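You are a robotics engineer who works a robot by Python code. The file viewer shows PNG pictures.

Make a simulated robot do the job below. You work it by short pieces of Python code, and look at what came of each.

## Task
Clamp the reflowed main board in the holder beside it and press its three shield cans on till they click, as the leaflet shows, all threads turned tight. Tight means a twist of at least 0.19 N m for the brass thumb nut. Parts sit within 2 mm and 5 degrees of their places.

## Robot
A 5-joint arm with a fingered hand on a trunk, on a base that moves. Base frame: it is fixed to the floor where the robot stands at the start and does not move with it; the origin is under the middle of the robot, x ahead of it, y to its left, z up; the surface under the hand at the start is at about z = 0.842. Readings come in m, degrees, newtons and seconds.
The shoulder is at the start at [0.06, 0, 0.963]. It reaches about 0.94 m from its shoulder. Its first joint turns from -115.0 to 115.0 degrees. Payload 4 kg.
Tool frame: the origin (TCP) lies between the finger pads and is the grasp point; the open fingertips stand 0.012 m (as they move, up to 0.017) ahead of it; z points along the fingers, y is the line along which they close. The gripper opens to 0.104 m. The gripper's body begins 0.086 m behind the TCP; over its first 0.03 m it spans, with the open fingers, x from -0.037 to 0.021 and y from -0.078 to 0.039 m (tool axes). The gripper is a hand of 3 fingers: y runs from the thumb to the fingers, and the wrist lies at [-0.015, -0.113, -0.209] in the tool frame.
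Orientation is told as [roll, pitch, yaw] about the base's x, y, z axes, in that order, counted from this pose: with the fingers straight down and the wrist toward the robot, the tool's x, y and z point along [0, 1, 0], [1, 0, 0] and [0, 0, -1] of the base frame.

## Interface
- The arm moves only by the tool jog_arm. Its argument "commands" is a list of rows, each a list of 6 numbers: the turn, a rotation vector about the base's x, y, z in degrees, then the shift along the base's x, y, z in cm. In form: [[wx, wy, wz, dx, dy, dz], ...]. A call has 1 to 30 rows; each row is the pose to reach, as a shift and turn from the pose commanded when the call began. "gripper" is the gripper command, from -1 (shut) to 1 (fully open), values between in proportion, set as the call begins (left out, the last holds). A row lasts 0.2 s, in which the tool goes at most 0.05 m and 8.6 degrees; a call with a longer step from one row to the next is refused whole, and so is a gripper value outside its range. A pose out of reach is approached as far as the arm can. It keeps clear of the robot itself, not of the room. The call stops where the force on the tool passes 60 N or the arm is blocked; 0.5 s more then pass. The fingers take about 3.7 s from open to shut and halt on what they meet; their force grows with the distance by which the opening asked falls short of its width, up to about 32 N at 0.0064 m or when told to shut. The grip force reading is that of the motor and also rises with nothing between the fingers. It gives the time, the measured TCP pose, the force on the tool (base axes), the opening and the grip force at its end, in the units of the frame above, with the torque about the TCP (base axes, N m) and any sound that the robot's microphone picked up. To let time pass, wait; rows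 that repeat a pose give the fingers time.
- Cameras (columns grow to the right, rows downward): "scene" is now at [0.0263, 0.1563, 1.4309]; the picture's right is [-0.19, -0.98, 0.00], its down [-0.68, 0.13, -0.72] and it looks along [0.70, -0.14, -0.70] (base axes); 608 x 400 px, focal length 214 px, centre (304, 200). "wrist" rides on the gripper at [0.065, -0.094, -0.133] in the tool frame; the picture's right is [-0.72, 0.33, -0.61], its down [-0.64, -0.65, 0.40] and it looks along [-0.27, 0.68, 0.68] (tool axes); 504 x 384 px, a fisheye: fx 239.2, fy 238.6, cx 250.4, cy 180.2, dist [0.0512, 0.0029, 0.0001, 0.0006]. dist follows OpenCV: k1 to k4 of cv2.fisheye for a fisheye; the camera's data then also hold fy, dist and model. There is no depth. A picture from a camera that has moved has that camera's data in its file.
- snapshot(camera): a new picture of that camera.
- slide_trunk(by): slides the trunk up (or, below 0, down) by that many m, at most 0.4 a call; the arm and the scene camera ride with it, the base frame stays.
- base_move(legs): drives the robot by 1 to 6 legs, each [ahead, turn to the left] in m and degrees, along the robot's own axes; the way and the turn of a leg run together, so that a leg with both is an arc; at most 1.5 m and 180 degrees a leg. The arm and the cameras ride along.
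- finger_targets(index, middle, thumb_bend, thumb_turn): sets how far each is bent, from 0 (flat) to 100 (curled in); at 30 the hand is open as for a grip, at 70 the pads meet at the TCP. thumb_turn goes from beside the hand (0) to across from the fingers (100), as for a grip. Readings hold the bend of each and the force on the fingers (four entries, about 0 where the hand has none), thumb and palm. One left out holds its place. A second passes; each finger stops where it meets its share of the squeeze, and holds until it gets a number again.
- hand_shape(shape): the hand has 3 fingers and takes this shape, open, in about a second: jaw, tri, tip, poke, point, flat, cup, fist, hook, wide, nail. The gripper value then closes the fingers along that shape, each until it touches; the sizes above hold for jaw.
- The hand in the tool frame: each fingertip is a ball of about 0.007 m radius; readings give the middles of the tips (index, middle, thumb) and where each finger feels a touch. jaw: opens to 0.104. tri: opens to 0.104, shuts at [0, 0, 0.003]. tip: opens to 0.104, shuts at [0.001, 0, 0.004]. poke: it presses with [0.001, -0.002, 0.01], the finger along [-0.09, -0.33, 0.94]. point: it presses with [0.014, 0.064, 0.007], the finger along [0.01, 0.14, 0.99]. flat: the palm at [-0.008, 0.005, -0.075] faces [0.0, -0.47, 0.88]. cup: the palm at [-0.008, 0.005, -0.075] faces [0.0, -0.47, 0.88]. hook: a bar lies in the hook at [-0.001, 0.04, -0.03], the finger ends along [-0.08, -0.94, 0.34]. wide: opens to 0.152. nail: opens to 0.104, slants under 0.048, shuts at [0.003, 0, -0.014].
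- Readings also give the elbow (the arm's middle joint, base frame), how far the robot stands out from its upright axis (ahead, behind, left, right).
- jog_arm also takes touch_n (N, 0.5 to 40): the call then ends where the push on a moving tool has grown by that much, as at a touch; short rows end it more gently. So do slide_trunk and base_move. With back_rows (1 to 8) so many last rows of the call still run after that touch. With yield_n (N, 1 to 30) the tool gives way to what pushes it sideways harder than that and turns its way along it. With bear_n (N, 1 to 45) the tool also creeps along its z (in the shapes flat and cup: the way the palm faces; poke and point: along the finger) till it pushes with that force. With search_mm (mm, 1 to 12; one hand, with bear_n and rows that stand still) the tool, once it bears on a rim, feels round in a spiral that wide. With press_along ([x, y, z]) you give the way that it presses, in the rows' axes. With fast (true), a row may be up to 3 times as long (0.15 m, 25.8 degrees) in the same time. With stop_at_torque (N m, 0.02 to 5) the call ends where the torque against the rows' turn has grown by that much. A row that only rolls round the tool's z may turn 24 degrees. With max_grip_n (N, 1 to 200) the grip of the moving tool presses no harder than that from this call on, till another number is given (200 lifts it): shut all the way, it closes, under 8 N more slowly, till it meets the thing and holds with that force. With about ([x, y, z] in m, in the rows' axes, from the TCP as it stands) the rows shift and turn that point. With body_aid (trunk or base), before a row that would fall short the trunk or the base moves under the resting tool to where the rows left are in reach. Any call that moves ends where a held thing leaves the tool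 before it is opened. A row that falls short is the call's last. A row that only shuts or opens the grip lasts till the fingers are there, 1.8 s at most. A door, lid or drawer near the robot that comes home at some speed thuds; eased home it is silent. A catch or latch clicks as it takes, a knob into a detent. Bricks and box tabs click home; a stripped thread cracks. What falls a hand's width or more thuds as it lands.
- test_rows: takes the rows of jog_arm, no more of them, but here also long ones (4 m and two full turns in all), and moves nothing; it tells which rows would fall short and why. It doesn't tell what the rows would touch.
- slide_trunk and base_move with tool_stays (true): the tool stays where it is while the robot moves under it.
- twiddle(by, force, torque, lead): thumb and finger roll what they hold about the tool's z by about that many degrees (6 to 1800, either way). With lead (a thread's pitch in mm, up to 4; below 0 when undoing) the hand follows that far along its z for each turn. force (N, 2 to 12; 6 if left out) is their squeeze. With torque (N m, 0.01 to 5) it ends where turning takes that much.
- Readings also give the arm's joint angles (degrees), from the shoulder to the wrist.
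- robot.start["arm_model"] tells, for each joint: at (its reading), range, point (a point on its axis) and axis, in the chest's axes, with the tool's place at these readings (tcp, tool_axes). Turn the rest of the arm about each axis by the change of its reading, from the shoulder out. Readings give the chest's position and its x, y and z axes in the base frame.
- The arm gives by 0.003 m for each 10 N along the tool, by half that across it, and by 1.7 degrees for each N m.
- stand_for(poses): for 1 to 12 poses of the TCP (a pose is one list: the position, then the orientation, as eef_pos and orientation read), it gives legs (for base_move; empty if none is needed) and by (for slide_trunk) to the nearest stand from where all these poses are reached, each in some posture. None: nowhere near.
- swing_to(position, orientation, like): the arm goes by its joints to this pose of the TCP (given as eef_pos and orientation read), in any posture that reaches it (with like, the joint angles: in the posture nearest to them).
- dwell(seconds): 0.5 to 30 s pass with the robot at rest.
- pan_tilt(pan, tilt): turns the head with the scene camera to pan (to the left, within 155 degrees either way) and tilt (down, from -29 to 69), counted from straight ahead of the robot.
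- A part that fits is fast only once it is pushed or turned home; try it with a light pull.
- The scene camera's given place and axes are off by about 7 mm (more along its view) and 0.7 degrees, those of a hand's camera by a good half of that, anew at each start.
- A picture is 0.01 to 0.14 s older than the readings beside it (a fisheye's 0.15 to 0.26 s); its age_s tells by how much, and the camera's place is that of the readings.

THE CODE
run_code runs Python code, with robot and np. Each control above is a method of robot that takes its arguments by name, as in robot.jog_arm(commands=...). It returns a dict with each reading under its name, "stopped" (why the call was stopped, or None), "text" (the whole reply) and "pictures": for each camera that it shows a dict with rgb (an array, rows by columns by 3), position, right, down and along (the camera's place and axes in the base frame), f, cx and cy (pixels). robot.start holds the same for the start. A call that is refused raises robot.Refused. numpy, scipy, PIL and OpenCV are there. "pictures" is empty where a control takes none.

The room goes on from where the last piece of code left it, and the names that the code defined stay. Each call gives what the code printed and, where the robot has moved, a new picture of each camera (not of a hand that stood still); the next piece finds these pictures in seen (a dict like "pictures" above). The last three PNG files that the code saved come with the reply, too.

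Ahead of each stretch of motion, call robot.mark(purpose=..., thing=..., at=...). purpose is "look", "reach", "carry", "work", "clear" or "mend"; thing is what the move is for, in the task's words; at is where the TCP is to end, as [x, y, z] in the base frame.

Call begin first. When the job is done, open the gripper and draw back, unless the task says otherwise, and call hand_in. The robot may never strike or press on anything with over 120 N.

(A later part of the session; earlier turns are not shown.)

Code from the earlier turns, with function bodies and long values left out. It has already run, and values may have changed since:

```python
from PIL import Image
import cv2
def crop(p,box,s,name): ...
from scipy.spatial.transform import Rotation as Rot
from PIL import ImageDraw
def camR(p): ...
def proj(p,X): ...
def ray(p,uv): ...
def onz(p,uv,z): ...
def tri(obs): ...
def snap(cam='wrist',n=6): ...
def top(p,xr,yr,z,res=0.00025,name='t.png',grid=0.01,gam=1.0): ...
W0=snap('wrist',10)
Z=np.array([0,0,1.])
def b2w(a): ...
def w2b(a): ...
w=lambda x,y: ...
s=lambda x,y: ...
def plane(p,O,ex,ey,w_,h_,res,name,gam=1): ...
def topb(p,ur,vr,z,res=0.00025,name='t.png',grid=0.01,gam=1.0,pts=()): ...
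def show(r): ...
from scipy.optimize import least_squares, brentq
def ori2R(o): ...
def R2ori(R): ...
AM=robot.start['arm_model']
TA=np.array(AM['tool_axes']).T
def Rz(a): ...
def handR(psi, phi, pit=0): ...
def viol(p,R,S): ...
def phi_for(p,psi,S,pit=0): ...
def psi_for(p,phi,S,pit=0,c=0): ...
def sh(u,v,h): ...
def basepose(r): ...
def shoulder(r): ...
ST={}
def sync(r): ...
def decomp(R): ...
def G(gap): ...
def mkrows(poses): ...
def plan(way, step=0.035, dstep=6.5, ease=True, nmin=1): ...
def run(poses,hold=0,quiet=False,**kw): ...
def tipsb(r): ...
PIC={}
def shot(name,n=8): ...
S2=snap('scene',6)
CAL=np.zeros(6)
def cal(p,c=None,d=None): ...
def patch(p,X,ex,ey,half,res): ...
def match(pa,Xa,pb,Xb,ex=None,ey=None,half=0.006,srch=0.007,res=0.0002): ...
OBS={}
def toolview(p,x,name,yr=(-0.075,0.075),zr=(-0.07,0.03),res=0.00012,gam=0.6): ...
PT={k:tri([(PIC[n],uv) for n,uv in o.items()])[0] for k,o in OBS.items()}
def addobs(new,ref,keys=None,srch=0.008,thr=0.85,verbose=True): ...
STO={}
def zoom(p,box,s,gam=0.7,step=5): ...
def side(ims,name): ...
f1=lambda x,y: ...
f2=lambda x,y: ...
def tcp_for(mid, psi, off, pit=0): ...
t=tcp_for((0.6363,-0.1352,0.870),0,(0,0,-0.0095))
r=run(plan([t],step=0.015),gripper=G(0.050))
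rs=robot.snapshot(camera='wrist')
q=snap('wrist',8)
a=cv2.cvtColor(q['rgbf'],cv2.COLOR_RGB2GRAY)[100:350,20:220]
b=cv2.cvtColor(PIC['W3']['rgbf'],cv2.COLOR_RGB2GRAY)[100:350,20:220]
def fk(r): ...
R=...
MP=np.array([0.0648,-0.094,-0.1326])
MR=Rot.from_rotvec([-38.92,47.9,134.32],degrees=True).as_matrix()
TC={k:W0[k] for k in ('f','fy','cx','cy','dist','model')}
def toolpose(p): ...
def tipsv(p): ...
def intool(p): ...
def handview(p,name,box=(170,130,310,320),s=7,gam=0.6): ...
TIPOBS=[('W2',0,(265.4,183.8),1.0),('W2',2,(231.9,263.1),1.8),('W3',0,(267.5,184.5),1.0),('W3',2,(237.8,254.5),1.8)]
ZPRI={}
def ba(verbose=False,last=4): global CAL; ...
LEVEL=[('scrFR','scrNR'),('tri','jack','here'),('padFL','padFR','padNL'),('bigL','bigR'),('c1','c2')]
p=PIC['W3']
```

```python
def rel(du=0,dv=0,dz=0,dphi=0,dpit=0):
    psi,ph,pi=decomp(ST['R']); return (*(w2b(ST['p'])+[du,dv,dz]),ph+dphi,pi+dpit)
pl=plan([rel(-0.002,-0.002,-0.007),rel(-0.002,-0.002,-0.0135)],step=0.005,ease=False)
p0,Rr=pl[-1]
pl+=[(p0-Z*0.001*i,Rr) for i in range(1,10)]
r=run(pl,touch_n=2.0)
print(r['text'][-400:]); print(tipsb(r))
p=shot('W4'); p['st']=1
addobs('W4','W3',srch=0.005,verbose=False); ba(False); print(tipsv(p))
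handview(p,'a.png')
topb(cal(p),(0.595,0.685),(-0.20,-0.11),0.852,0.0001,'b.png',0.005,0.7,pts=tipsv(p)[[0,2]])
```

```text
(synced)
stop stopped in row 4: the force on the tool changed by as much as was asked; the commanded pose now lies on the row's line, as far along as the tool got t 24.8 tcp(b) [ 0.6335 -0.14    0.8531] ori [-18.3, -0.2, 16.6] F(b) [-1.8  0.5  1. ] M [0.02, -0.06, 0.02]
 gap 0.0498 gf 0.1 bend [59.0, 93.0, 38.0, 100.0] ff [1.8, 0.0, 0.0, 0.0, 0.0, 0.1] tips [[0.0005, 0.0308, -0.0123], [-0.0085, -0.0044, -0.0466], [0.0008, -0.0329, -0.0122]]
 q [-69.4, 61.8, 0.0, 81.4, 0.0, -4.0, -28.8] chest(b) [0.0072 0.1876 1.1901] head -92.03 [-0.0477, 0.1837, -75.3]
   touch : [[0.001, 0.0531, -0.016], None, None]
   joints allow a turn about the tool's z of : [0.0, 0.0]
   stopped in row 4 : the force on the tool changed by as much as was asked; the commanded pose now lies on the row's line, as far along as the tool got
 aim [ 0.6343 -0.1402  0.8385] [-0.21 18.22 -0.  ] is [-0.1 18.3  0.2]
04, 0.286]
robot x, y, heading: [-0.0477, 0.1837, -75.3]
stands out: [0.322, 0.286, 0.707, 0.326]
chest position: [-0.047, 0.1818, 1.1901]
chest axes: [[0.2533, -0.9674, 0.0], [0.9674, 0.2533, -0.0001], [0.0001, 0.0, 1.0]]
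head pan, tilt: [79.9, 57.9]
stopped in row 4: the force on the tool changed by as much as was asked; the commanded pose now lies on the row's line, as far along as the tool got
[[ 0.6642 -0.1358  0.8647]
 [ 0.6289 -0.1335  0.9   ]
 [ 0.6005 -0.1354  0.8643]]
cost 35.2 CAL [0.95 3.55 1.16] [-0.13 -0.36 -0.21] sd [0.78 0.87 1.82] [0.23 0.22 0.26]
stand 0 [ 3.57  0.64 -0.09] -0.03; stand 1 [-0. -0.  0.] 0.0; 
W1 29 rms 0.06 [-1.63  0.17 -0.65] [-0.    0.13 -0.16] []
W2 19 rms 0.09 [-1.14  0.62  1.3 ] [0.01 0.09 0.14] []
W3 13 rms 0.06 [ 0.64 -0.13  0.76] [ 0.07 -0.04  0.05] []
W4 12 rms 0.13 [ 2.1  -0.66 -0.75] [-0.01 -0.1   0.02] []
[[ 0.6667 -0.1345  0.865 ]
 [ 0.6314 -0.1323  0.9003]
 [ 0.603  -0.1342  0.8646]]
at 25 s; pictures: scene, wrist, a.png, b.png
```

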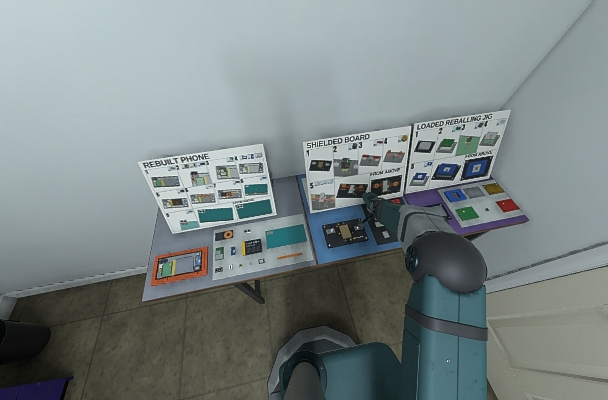

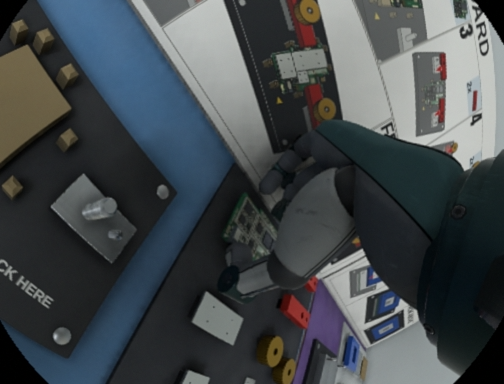

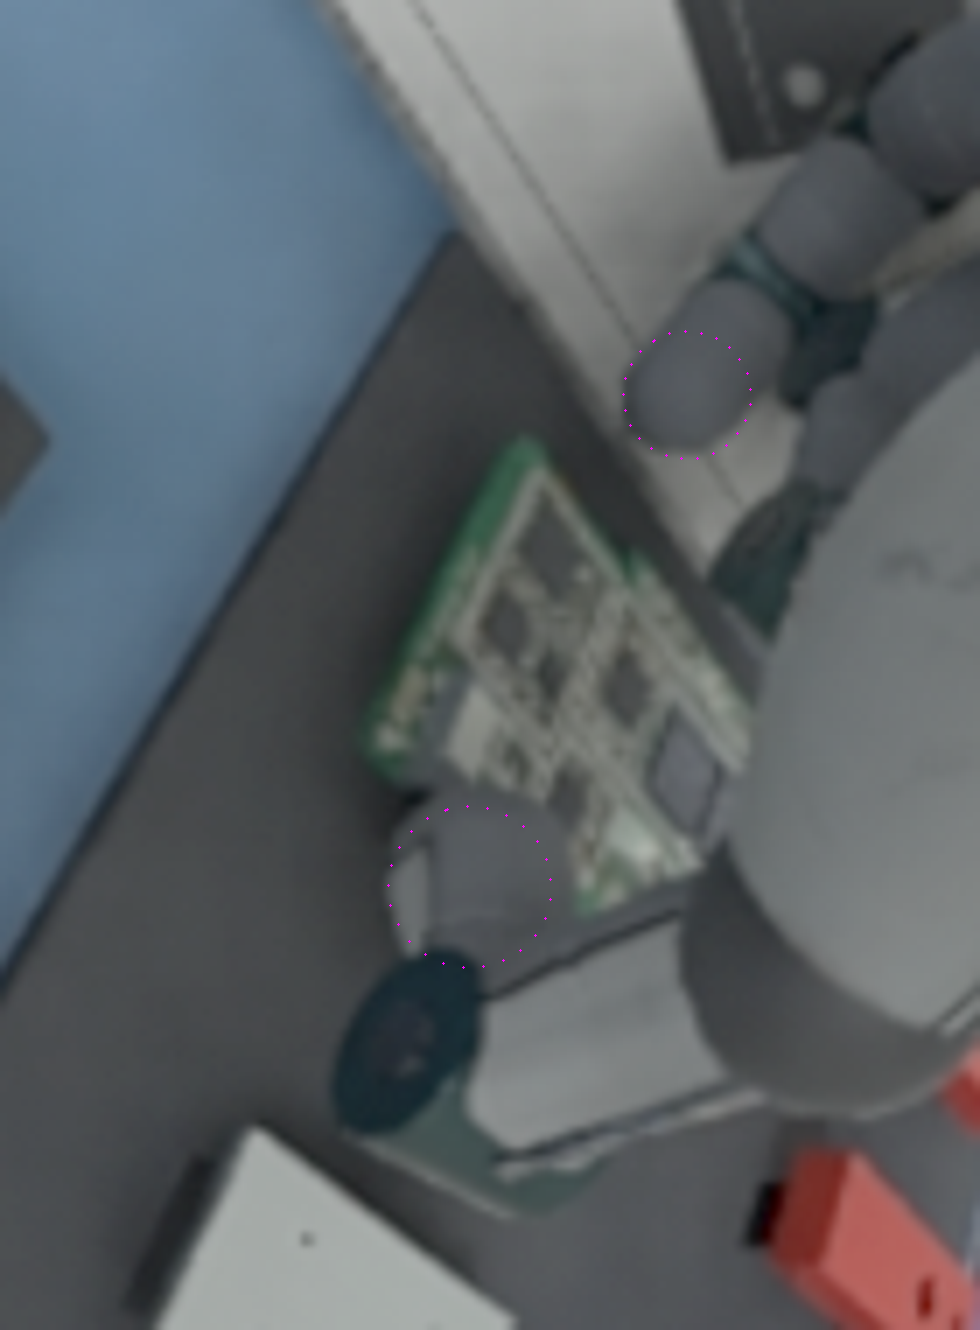

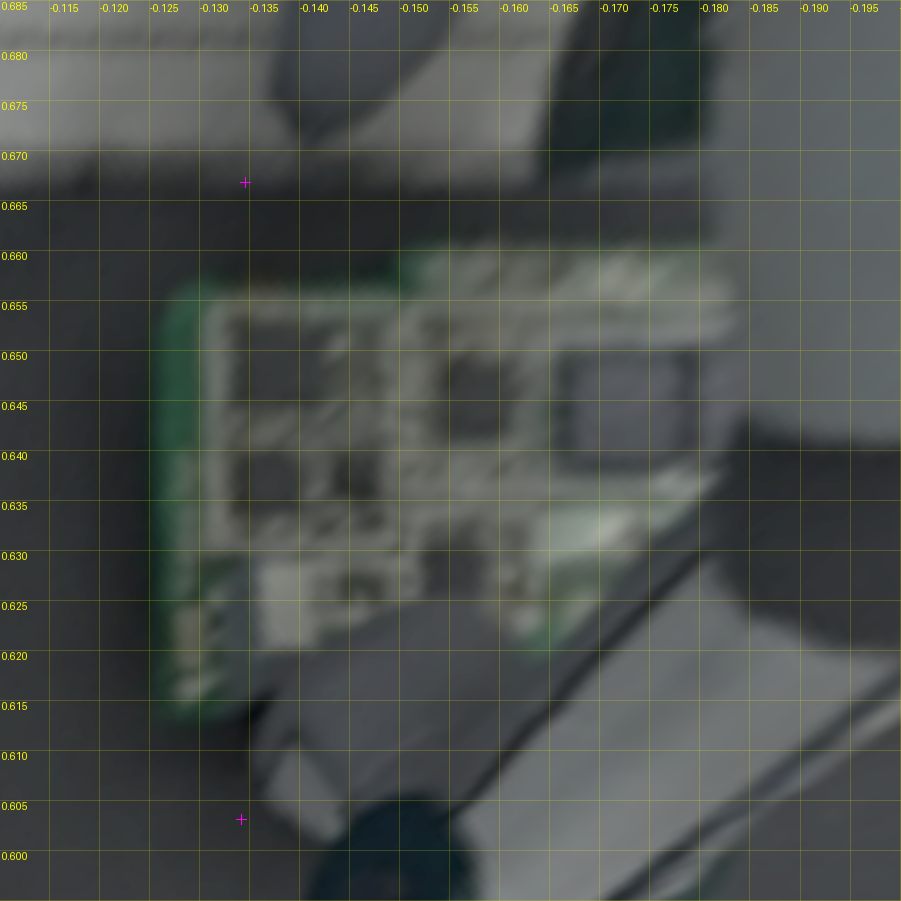

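```python
robot.mark(purpose="mend",thing="main board",at=list(b2w([0.618,-0.135,0.876])))
r=run(plan([(0.618,-0.135,0.876,18.2,0)],step=0.015),quiet=True)
r=robot.hand_shape(shape='tip'); print(r['fingertips'])
robot.mark(purpose="reach",thing="main board",at=list(b2w([0.633,-0.135,0.857])))
t=tcp_for((0.6325,-0.1357,0.867),0,(0.0005,0,0.004)); print(t)
r=run(plan([t],step=0.002,ease=False),gripper=G(0.050),hold=2)
print(tipsb(r))
p=shot('W5'); p['st']=1
addobs('W5','W3',srch=0.005,verbose=False); ba(False,5); print(tipsv(p))
handview(p,'a.png')
topb(cal(p),(0.595,0.685),(-0.20,-0.11),0.852,0.0001,'b.png',0.005,0.7,pts=tipsv(p)[[0,2]])
```

```text
[[0.0, 0.0585, 0.0023], [-0.0085, -0.0044, -0.0466], [0.0017, -0.0587, 0.0019]]
(np.float64(0.6324999999999998), np.float64(-0.13493278834417144), np.float64(0.8709574469390202), 18.096580329970646, 0)
stop None t 29.1 tcp(b) [ 0.6323 -0.1355  0.8719] ori [-17.8, 0.1, 16.5] F(b) [ 0.1  0.5 -0.5] M [0.0, -0.02, 0.0]
 gap 0.0482 gf 0.2 bend [51.0, 93.0, 51.0, 100.0] ff [0.0, 0.0, 0.1, 0.1, 0.0, 0.0] tips [[-0.0001, 0.0317, 0.0035], [-0.0085, -0.0044, -0.0466], [0.0003, -0.0339, 0.0032]]
 q [-69.7, 59.0, 0.0, 83.2, 0.0, -2.6, -28.1] chest(b) [0.0073 0.1877 1.1902] head -92.02 [-0.0477, 0.1837, -75.3]
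   mean force : [-0.17, 0.0, 0.21]
   joints allow a turn about the tool's z of : [0.0, 0.0]
 aim [ 0.6325 -0.1349  0.871 ] [-0.  18.1 -0. ] is [-0.2 17.8 -0.1]
[[ 0.664  -0.1368  0.8685]
 [ 0.628  -0.1294  0.9189]
 [ 0.5984 -0.1361  0.8688]]
cost 40.5 CAL [0.95 3.66 1.45] [-0.11 -0.36 -0.18] sd [0.78 0.86 1.82] [0.23 0.21 0.26]
stand 0 [ 3.4   0.42 -0.11] -0.02; stand 1 [-0. -0.  0.] 0.0; 
W1 29 rms 0.06 [-1.75  0.   -0.48] [-0.01  0.15 -0.16] []
W2 19 rms 0.08 [-1.43  0.44  1.61] [0.   0.11 0.14] []
W3 13 rms 0.06 [ 0.3  -0.36  1.18] [ 0.06 -0.02  0.06] []
W4 12 rms 0.14 [ 1.76 -0.9  -0.31] [-0.02 -0.07  0.02] []
W5 13 rms 0.06 [ 1.1   0.82 -1.22] [ 0.03 -0.11 -0.01] []
[[ 0.6657 -0.1361  0.8677]
 [ 0.6297 -0.1287  0.9181]
 [ 0.6001 -0.1354  0.868 ]]
at 29 s; pictures: scene, wrist, a.png, b.png
```

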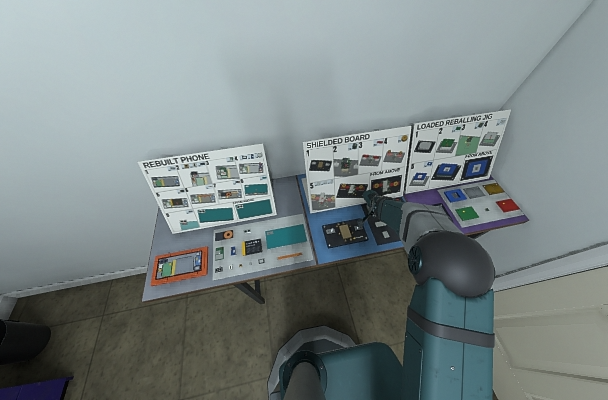

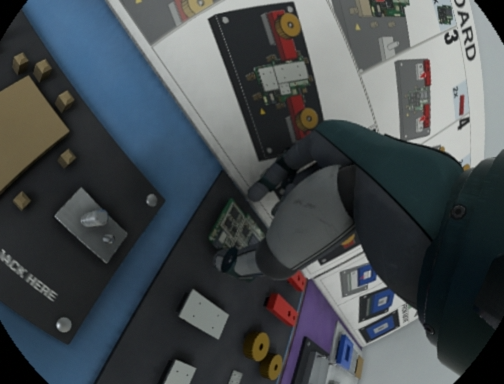

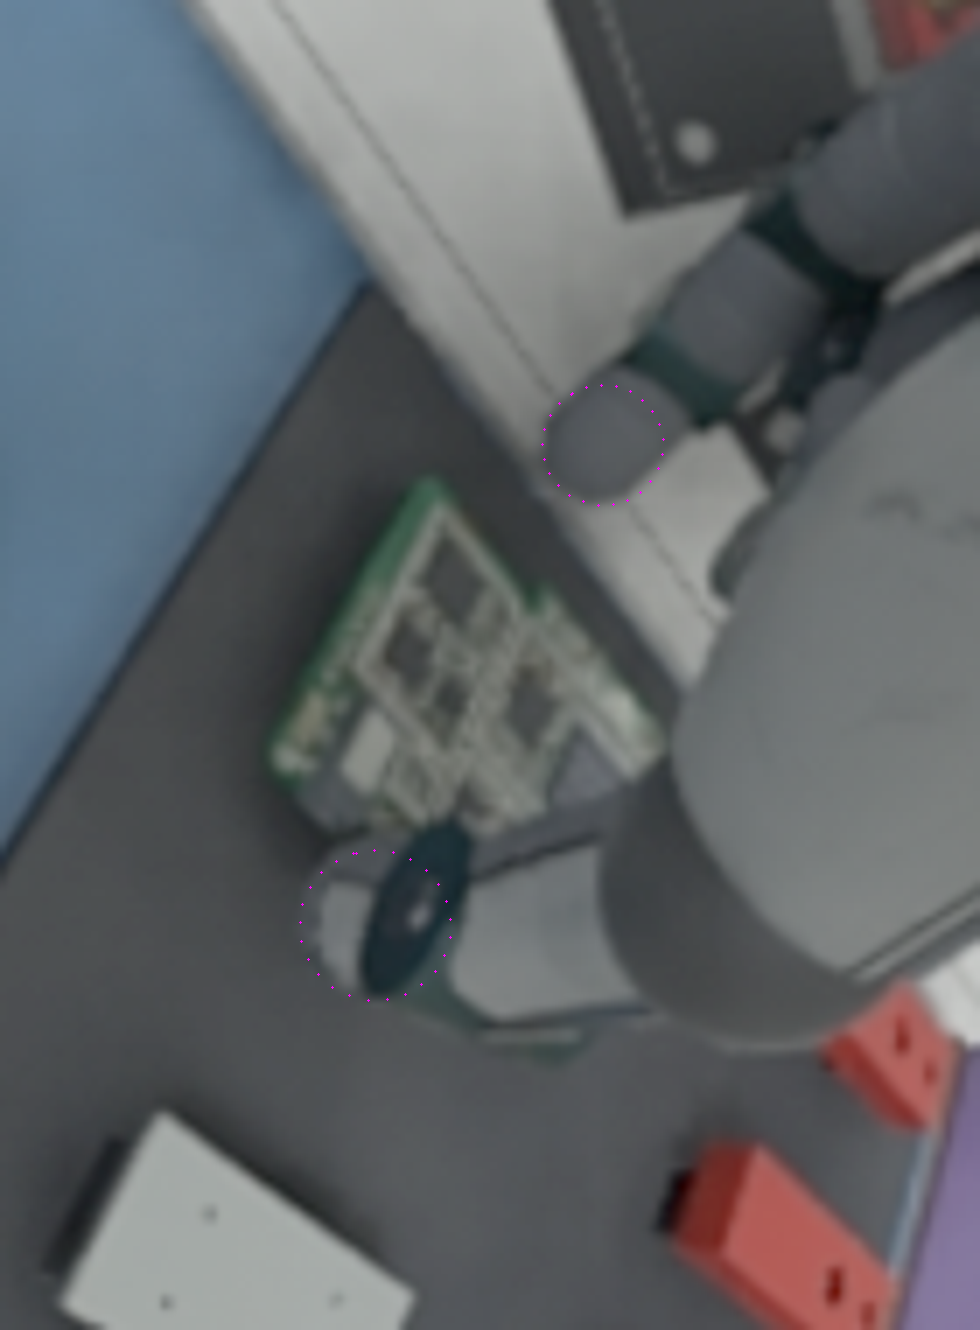

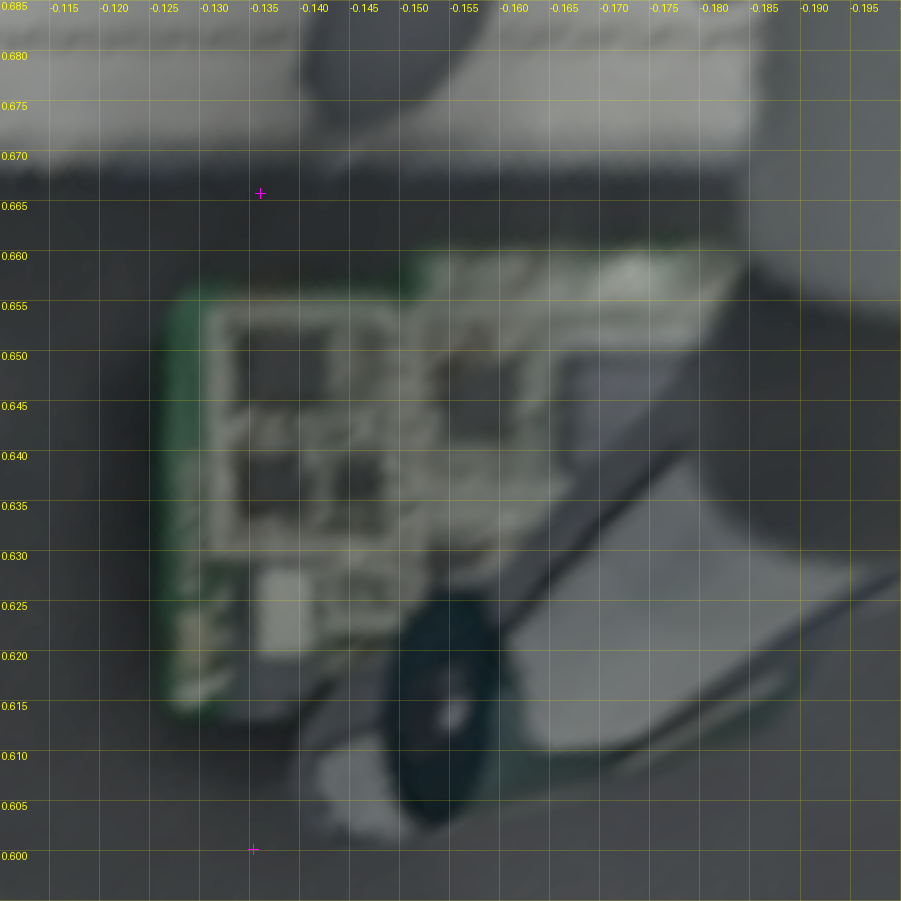

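```python
pl=plan([rel(0,0,-0.012)],step=0.004,ease=False)
p0,Rr=pl[-1]
pl+=[(p0-Z*0.001*i,Rr) for i in range(1,9)]
r=run(pl,touch_n=1.5)
print(tipsb(r))
p=shot('W6'); p['st']=1
addobs('W6','W5',srch=0.005,verbose=False); ba(False,3); print(tipsv(p))
handview(p,'a.png')
topb(cal(p),(0.595,0.685),(-0.20,-0.11),0.852,0.0001,'b.png',0.005,0.7,pts=tipsv(p)[[0,2]])
```

```text
(synced)
stop stopped in row 7: the force on the tool changed by as much as was asked; the commanded pose now lies on the row's line, as far along as the tool got t 30.9 tcp(b) [ 0.6322 -0.1346  0.8582] ori [-17.8, 0.1, 16.5] F(b) [-0.4  1.4  2. ] M [0.02, 0.0, 0.02]
 gap 0.0498 gf 0.0 bend [50.0, 93.0, 51.0, 100.0] ff [0.8, 0.1, 0.1, 0.0, 0.1, 0.0] tips [[-0.0001, 0.0317, 0.0035], [-0.0085, -0.0044, -0.0466], [0.0003, -0.0339, 0.0032]]
 q [-69.7, 60.8, 0.0, 82.3, 0.0, -3.6, -28.2] chest(b) [0.0073 0.1877 1.1902] head -92.03 [-0.0477, 0.1837, -75.3]
   touch : [[0.0032, 0.035, 0.0119], None, None]
   joints allow a turn about the tool's z of : [0.0, 0.0]
   stopped in row 7 : the force on the tool changed by as much as was asked; the commanded pose now lies on the row's line, as far along as the tool got
 aim [ 0.6325 -0.1349  0.851 ] [-0.01 18.1  -0.  ] is [-0.2 17.8 -0.1]
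[[ 0.6639 -0.1359  0.8548]
 [ 0.6279 -0.1285  0.9052]
 [ 0.5983 -0.1352  0.8551]]
cost 42.9 CAL [0.94 3.63 1.45] [-0.12 -0.36 -0.21] sd [0.77 0.85 1.81] [0.23 0.21 0.25]
stand 0 [ 3.32  0.4  -0.11] -0.03; stand 1 [-0. -0.  0.] 0.0; 
W4 12 rms 0.14 [ 1.68 -0.95 -0.43] [-0.01 -0.04  0.02] []
W5 13 rms 0.06 [ 1.04  0.78 -1.33] [ 0.03 -0.08 -0.02] []
W6 12 rms 0.07 [0.35 0.2  0.5 ] [-0.03 -0.13  0.04] []
[[ 0.666  -0.1357  0.8552]
 [ 0.6299 -0.1283  0.9055]
 [ 0.6004 -0.135   0.8554]]
at 31 s; pictures: scene, wrist, a.png, b.png
```

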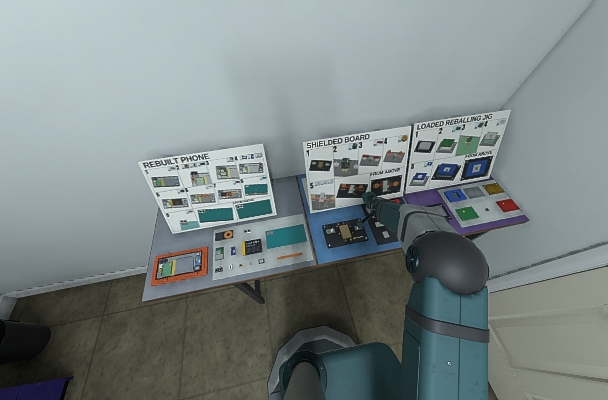

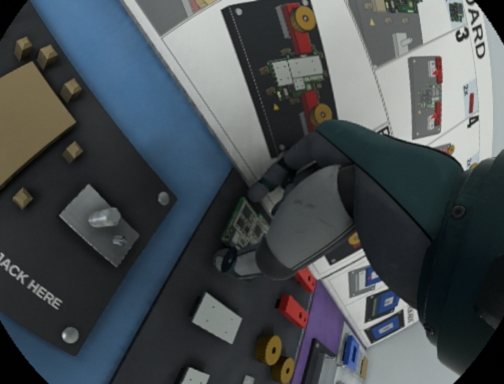

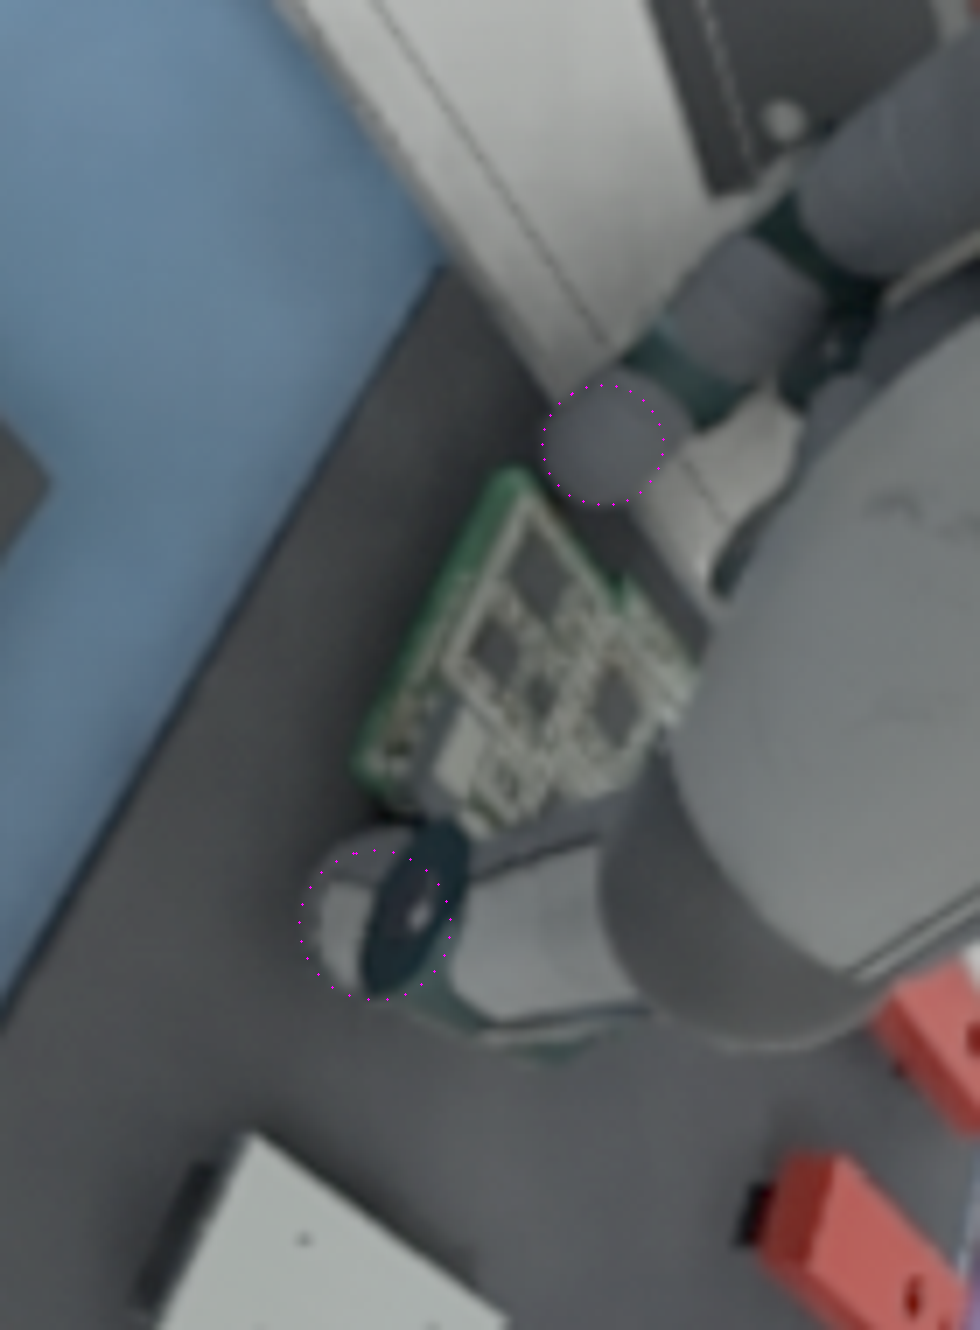

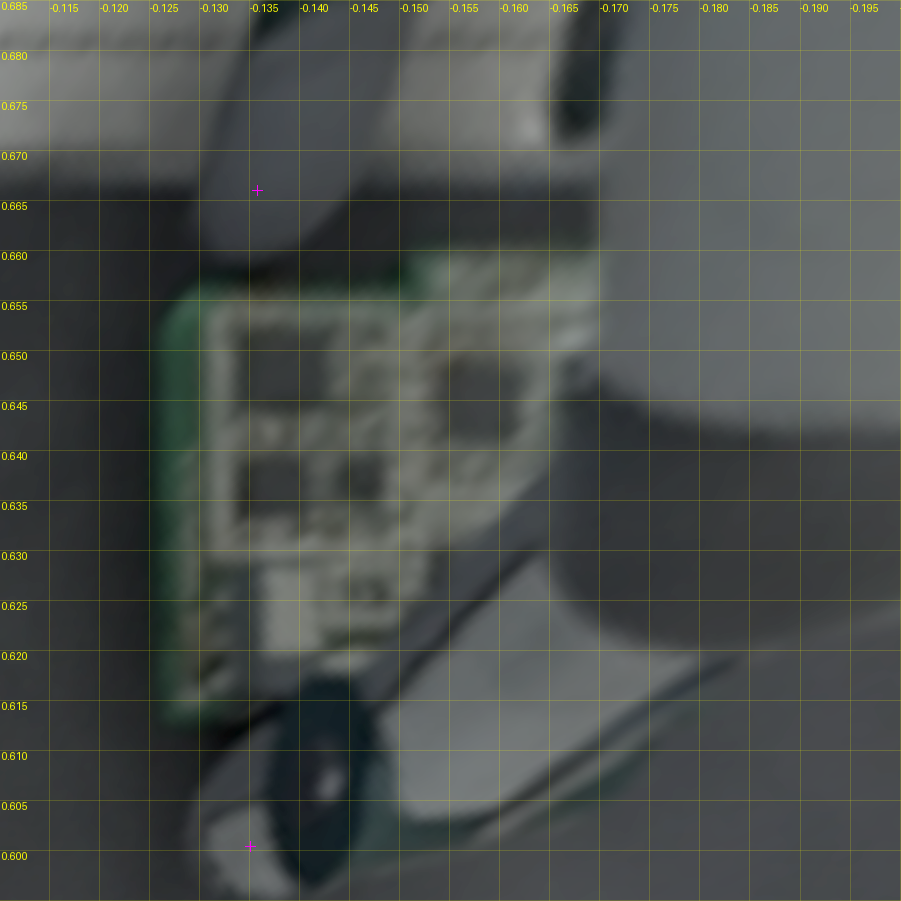

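```python
r=run(plan([rel(0.0013,0,0.0003)]),hold=3,gripper=-1,max_grip_n=6)
p=shot('W7'); p['st']=1; I1=handview(p,None,s=5)
print(r['text'][-200:])
```

```text
stop None t 32.2 tcp(b) [ 0.6336 -0.1351  0.8582] ori [-17.8, 0.1, 16.5] F(b) [0.5 0.4 0.8] M [-0.02, -0.03, 0.0]
 gap 0.0395 gf 5.9 bend [55.0, 95.0, 54.0, 100.0] ff [5.1, 0.0, 0.0, 0.1, 4.9, 0.0] tips [[-0.0002, 0.0267, 0.0041], [-0.0088, -0.0048, -0.0511], [0.0002, -0.0263, 0.0034]]
 q [-69.7, 60.9, 0.0, 82.0, 0.0, -3.4, -28.1] chest(b) [0.0073 0.1877 1.1902] head -92.02 [-0.0477, 0.1837, -75.3]
   mean force : [-0.03, -0.06, 1.37]
   touch : [[0.0012, 0.0213, 0.0048], None, [0.0024, -0.0227, 0.0021]]
   joints allow a turn about the tool's z of : [0.0, 0.0]
 aim [ 0.6335 -0.1346  0.8585] [-0.25 17.8  -0.1 ] is [-0.2 17.8 -0.1]
3]
stands out: [0.319, 0.286, 0.688, 0.326]
chest position: [-0.047, 0.1819, 1.1902]
chest axes: [[0.2534, -0.9674, 0.0], [0.9674, 0.2534, -0.0001], [0.0001, 0.0001, 1.0]]
head pan, tilt: [79.9, 57.9]
at 32 s; pictures: scene, wrist
```

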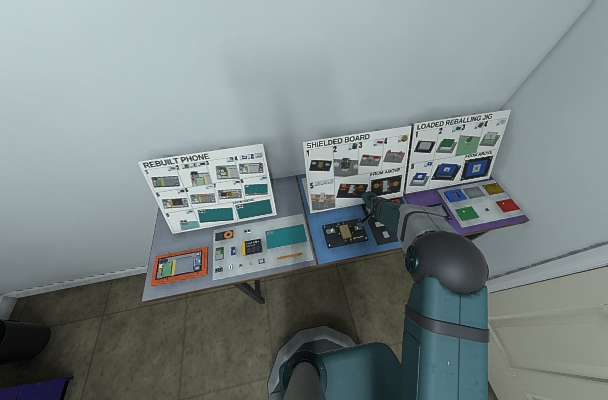

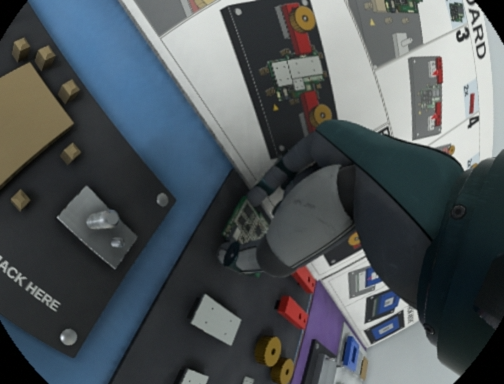

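```python
robot.mark(purpose="carry",thing="main board",at=list(b2w([0.541,-0.004,0.869])))
r=run(plan([rel(0,0,0.008),rel(-0.008,0,0.025)],step=0.006))
p=shot('W8'); p['st']=1
side([handview(PIC['W6'],None,(195,150,300,290),5),handview(PIC['W7'],None,(195,150,300,290),5),handview(p,None,(195,150,300,290),5)],'a.png')
```

```text
stop None t 34.0 tcp(b) [ 0.6246 -0.1363  0.8837] ori [-17.9, 0.1, 16.4] F(b) [ 0.5 -0.4  0. ] M [0.0, 0.0, 0.0]
 gap 0.0304 gf 6.1 bend [58.0, 100.0, 57.0, 100.0] ff [5.4, 0.0, 0.0, 0.0, 4.7, 0.1] tips [[0.0, 0.0214, 0.0039], [-0.0087, -0.0034, -0.0578], [-0.0001, -0.024, 0.0037]]
 q [-69.5, 56.6, 0.0, 85.7, 0.0, -2.8, -28.3] chest(b) [0.0073 0.1877 1.1901] head -92.02 [-0.0477, 0.1837, -75.3]
   touch : [[-0.0001, 0.023, 0.0127], None, [0.0016, -0.0179, 0.0028]]
   joints allow a turn about the tool's z of : [0.0, 0.0]
 aim [ 0.6255 -0.1346  0.8835] [-0.51 17.8  -0.1 ] is [-0.3 17.9 -0.1]
at 34 s; pictures: scene, wrist, a.png
```

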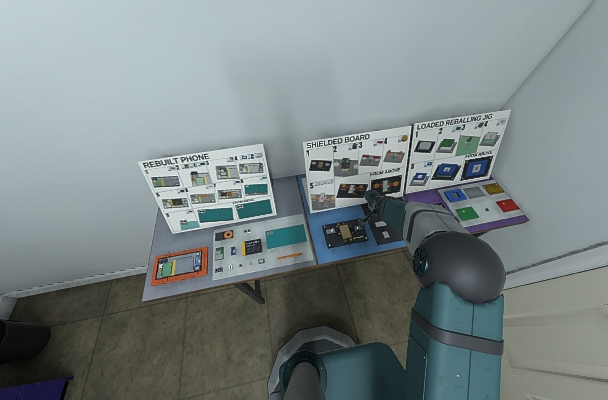

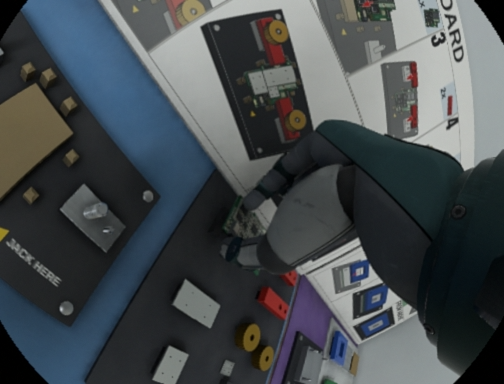

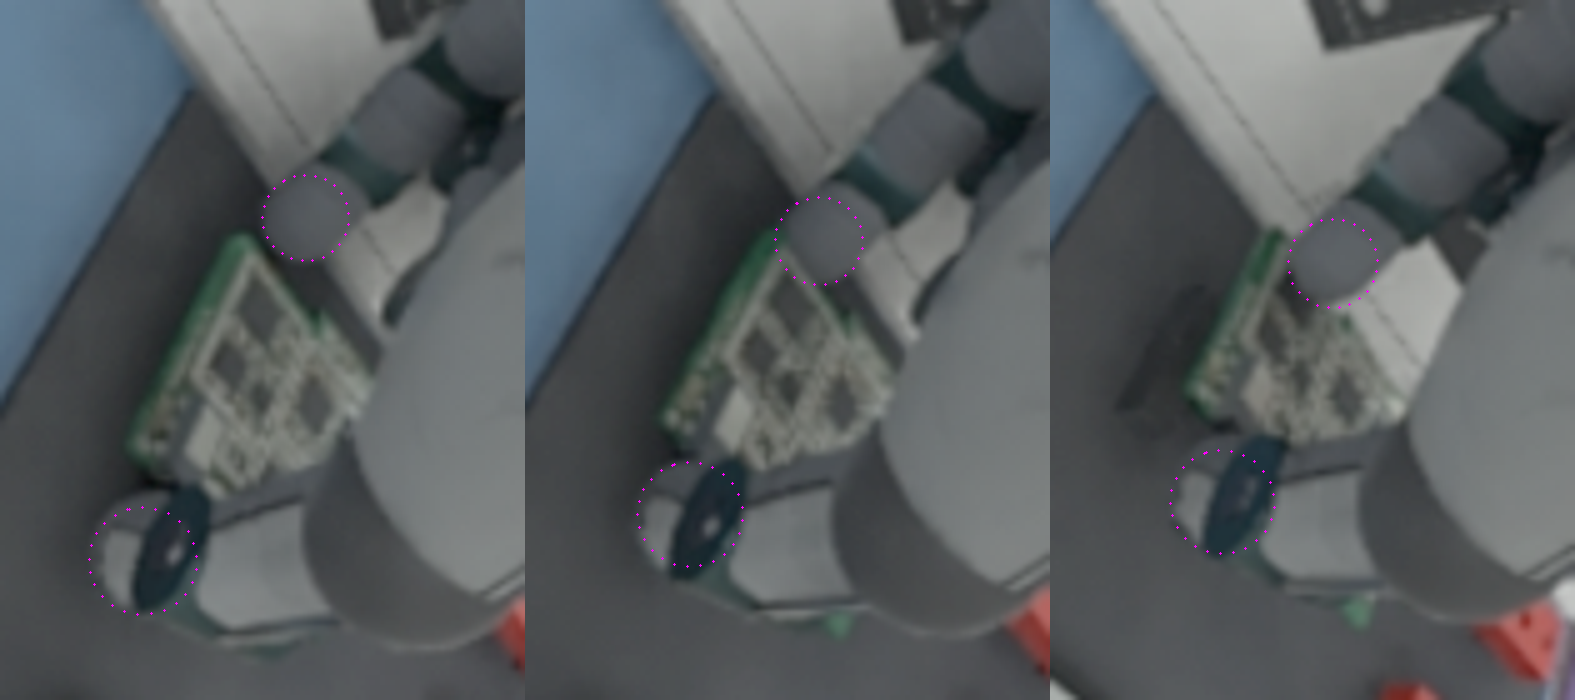

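```python
for n in ('W7','W8'): addobs(n,'W5',keys=[k for k in OBS if not k.startswith('brd')],srch=0.005,verbose=False)
ba(True,3)
side([zoom(PIC[n],(205,180,290,285),6,0.6) for n in ('W6','W7','W8')],'a.png')
topb(cal(PIC['W2']),(0.605,0.67),(-0.20,-0.115),0.852,0.00007,'b.png',0.005,0.7)
zoom(PIC['W8'],(205,180,290,285),11,0.6).save('c.png')
```

```text
cost 54.3 CAL [0.95 3.73 1.57] [-0.09 -0.36 -0.21] sd [0.76 0.85 1.81] [0.23 0.21 0.25]
stand 0 [ 2.98  0.24 -0.11] -0.04; stand 1 [-0. -0.  0.] 0.0; 
W6 12 rms 0.06 [-0.05  0.07  0.77] [-0.05 -0.11  0.02] []
W7 11 rms 0.09 [0.95 0.49 0.41] [ 0.04 -0.02 -0.01] []
W8 12 rms 0.09 [ 1.31  0.26 -1.87] [ 0.09 -0.09  0.1 ] []
scrFR [ 0.6003 -0.0761  0.8566] 9 | scrNR [ 0.5211 -0.0769  0.8567] 9 | tri [ 0.5288 -0.0302  0.8566] 2 | jack [ 0.5288 -0.0435  0.8566] 2 | here [ 0.5288 -0.0598  0.8566] 9 | padFL [0.5873 0.0132 0.864 ] 9 | padFR [ 0.5871 -0.0206  0.864 ] 9 | padNL [0.5336 0.0132 0.864 ] 2 | matNL [ 0.4868 -0.1129  0.8437] 3 | med [ 0.5194 -0.1566  0.8552] 3 | bigL [ 0.5662 -0.1386  0.855 ] 9 | bigR [ 0.5661 -0.1706  0.8551] 9 | brd1 [ 0.6383 -0.1387  0.8545] 7 | brd2 [ 0.6174 -0.1654  0.854 ] 3 | c1 [ 0.6109 -0.2557  0.8602] 2 | c2 [ 0.6524 -0.2552  0.8602] 2 | nut [ 0.5672 -0.2205  0.8604] 2 | small [ 0.5391 -0.2169  0.8473] 9 | l2 [ 0.7158 -0.1102  0.9163] 9 | l3 [ 0.7002 -0.0857  0.8906] 9 | l4 [ 0.6948 -0.1177  0.8813] 6 | l6 [ 0.7127 -0.1785  0.9101] 2 | l7 [ 0.692  -0.1603  0.8731] 3 | l8 [ 0.7245 -0.1603  0.9301] 2 | l9 [ 0.7402 -0.1652  0.9574] 2 | l10 [ 0.8024 -0.1045  1.0666] 9 | l11 [ 0.8046 -0.2809  1.0662] 2 | l12 [ 0.7832 -0.223   1.0308] 3 | l14 [ 0.7175 -0.1325  0.9196] 3 |
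at 34 s; pictures: a.png, b.png, c.png
```

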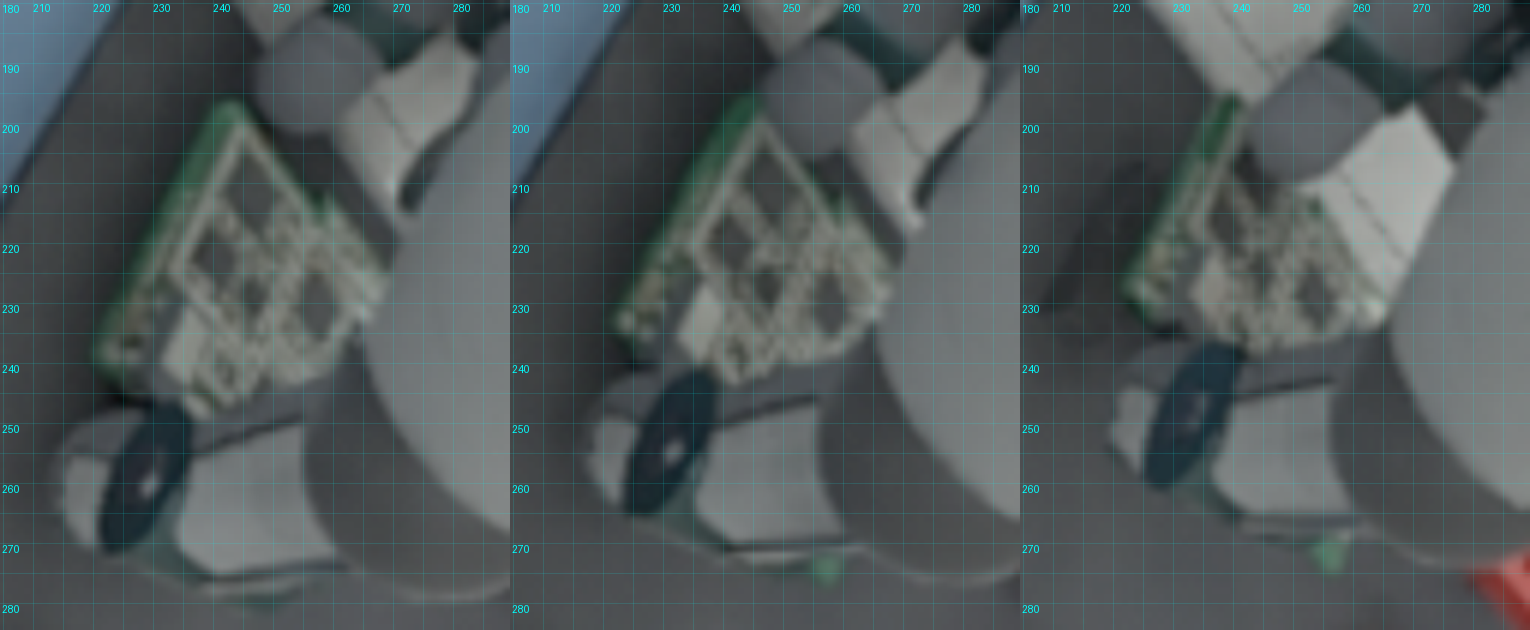

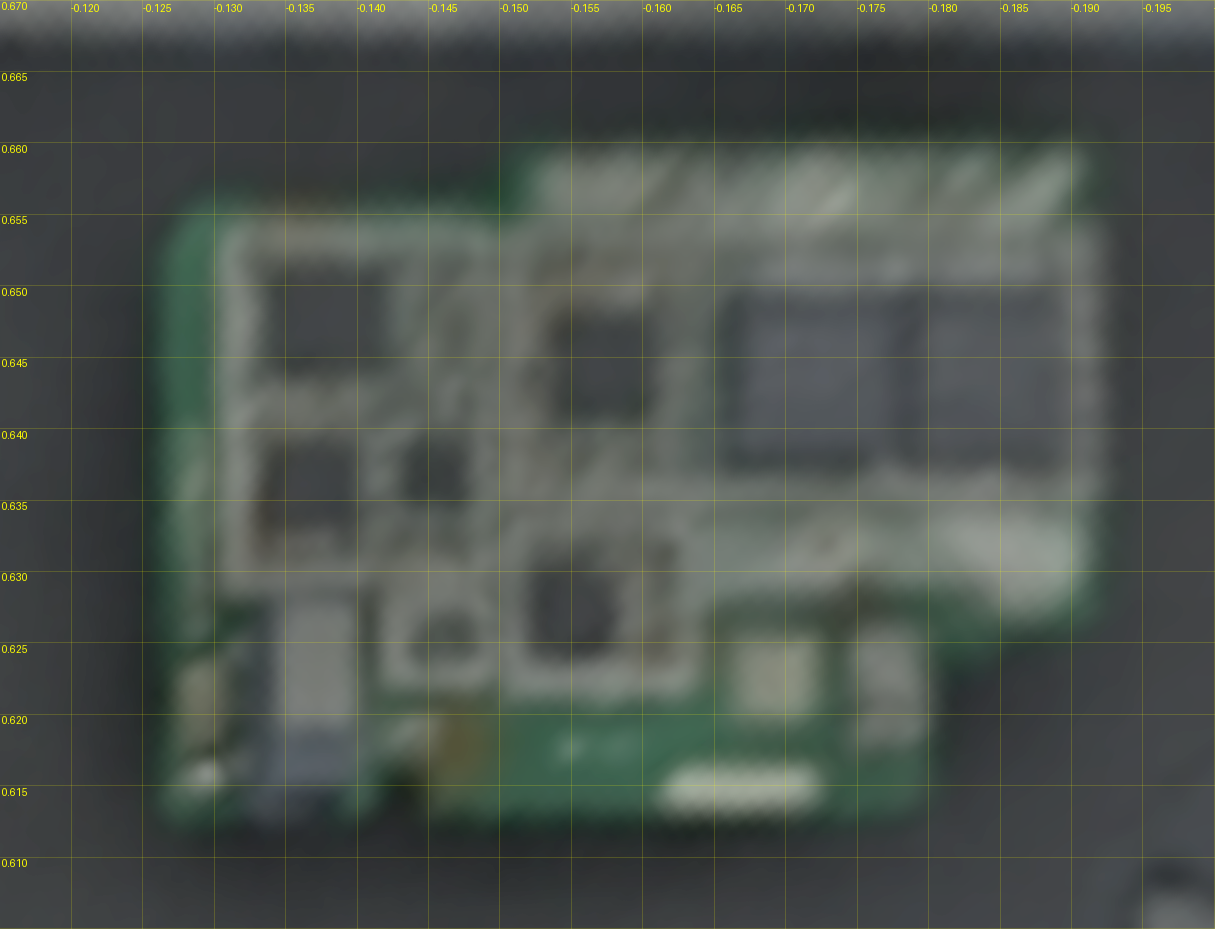

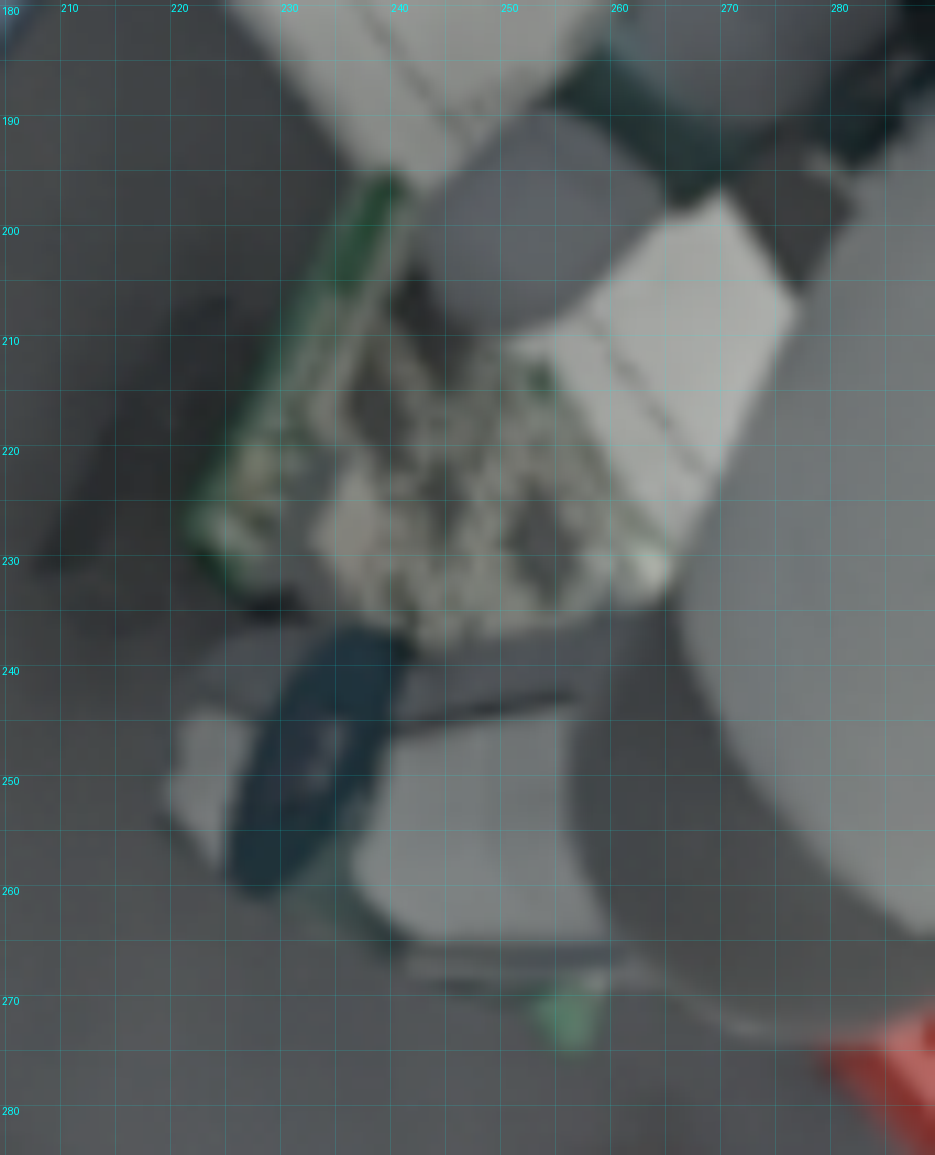

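```python
c2=cal(PIC['W2'])
def bp(x,y,z): return onz(c2,proj(c2,b2w([0.67-y*7e-5,-0.115-x*7e-5,0.852])),z)
zb=0.8536
MB=np.array([bp(165,825,zb),bp(195,205,zb),bp(935,815,zb),bp(520,150,zb),bp(583,365,zb+.001),bp(305,480,zb+.001),bp(435,472,zb+.001),bp(315,660,zb+.004)])
print(w2b(MB))
uv8=np.array([(186,525),(392,172),(578,1054),(545,355),(542,545),(378,400),(440,500),(355,550)])/11+[205,180]-0.5
def pnp(p,M,uv,x0=np.zeros(6)):
    C=M.mean(0)
    f=lambda x:(Rot.from_rotvec(b2w(x[3:])).apply(M-C)+C+b2w(x[:3]))
    so=least_squares(lambda x:(proj(p,f(x))-uv).ravel(),x0,x_scale=[1e-3]*3+[.02]*3)
    sd=np.sqrt(np.diag(np.linalg.inv(so.jac.T@so.jac)))*0.5
    print('shift',so.x[:3]*1e3,'turn',np.degrees(so.x[3:]),'sd',sd[:3]*1e3,np.degrees(sd[3:]),'res',so.fun.round(1)); return f(so.x)
X8=pnp(cal(PIC['W8']),MB,uv8,np.r_[-0.008,0,0.025,0,0,0]); print(w2b(X8)); print(tipsv(PIC['W8']))
T,R=toolpose(PIC['W8']); print(w2b(T+np.array([[-0.0001, 0.023, 0.0127],[0.0016, -0.0179, 0.0028]])@R.T))
print(proj(cal(PIC['W6']),MB))
uv7=(np.array([(612,322),(748,92),(832,585),(843,192),(832,302),(730,250),(768,292),(692,332)])-[510,0])/6+[205,180]-0.5
X7=pnp(cal(PIC['W7']),MB,uv7); print(w2b(X7)); print(tipsv(PIC['W7']))
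```

```text
[[ 0.6112 -0.1258  0.8536]
 [ 0.6541 -0.1279  0.8536]
 [ 0.6119 -0.1791  0.8536]
 [ 0.658  -0.1503  0.8536]
 [ 0.6422 -0.154   0.8546]
 [ 0.6343 -0.1349  0.8546]
 [ 0.6349 -0.1438  0.8546]
 [ 0.6198 -0.1339  0.8576]]
shift [-1.2872 -0.7298 19.8883] turn [ 0.1372 10.2297 -7.1159] sd [0.8411 0.9228 0.9783] [0.6364 0.5871 0.4419] res [ 0.3  1.3  0.5 -0.1  0.1  0.5  0.2  0.9 -0.9 -1.4  0.1  0.8  0.2 -0.3 -0.6 -1.8]
[[ 0.6125 -0.1239  0.8773]
 [ 0.6542 -0.1313  0.8697]
 [ 0.6066 -0.1769  0.8776]
 [ 0.6551 -0.154   0.8692]
 [ 0.6395 -0.1558  0.873 ]
 [ 0.6341 -0.1358  0.8742]
 [ 0.6335 -0.1448  0.8742]
 [ 0.6206 -0.1331  0.8797]]
[[ 0.6487 -0.1359  0.8796]
 [ 0.624  -0.1251  0.9411]
 [ 0.6033 -0.1357  0.8799]]
[[ 0.6502 -0.1387  0.8713]
 [ 0.6094 -0.1338  0.8802]]
[[219.516  239.3653]
 [243.8537 196.2268]
 [258.6518 278.5987]
 [259.3831 211.9607]
 [256.5119 229.4869]
 [240.4103 221.6769]
 [246.8592 228.7192]
 [235.5207 236.4186]]
shift [ 4.565  -2.3226 -2.3031] turn [-1.1399  0.5132 -3.0784] sd [0.8366 0.9417 0.9734] [0.7051 0.6667 0.4461] res [-1.2  2.1  0.9  1.1  0.2  0.4  0.1  0.9 -1.2 -0.9  0.  -1.2 -0.1 -0.9  1.2 -1.5]
[[ 0.6168 -0.127   0.8511]
 [ 0.6595 -0.1313  0.8508]
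 [ 0.6146 -0.1802  0.8522]
 [ 0.6621 -0.154   0.8512]
 [ 0.6462 -0.1568  0.8524]
 [ 0.6394 -0.1373  0.8521]
 [ 0.6394 -0.1462  0.8523]
 [ 0.625  -0.1355  0.8552]]
[[ 0.6616 -0.1363  0.855 ]
 [ 0.6302 -0.1275  0.9102]
 [ 0.6086 -0.1355  0.8556]]
at 34 s; pictures: none, as the robot has not moved
```

```python
topb(S2,(-0.3,0.9),(-0.95,0.65),0.0,0.0013,'a.png',0.1,0.6)
topb(S2,(-0.1,0.6),(-0.3,0.6),0.33,0.0009,'b.png',0.05,0.6)
topb(S2,(0.35,0.9),(-0.85,0.3),0.843,0.0009,'c.png',0.05,0.8)
```

```text
at 34 s; pictures: a.png, b.png, c.png
```

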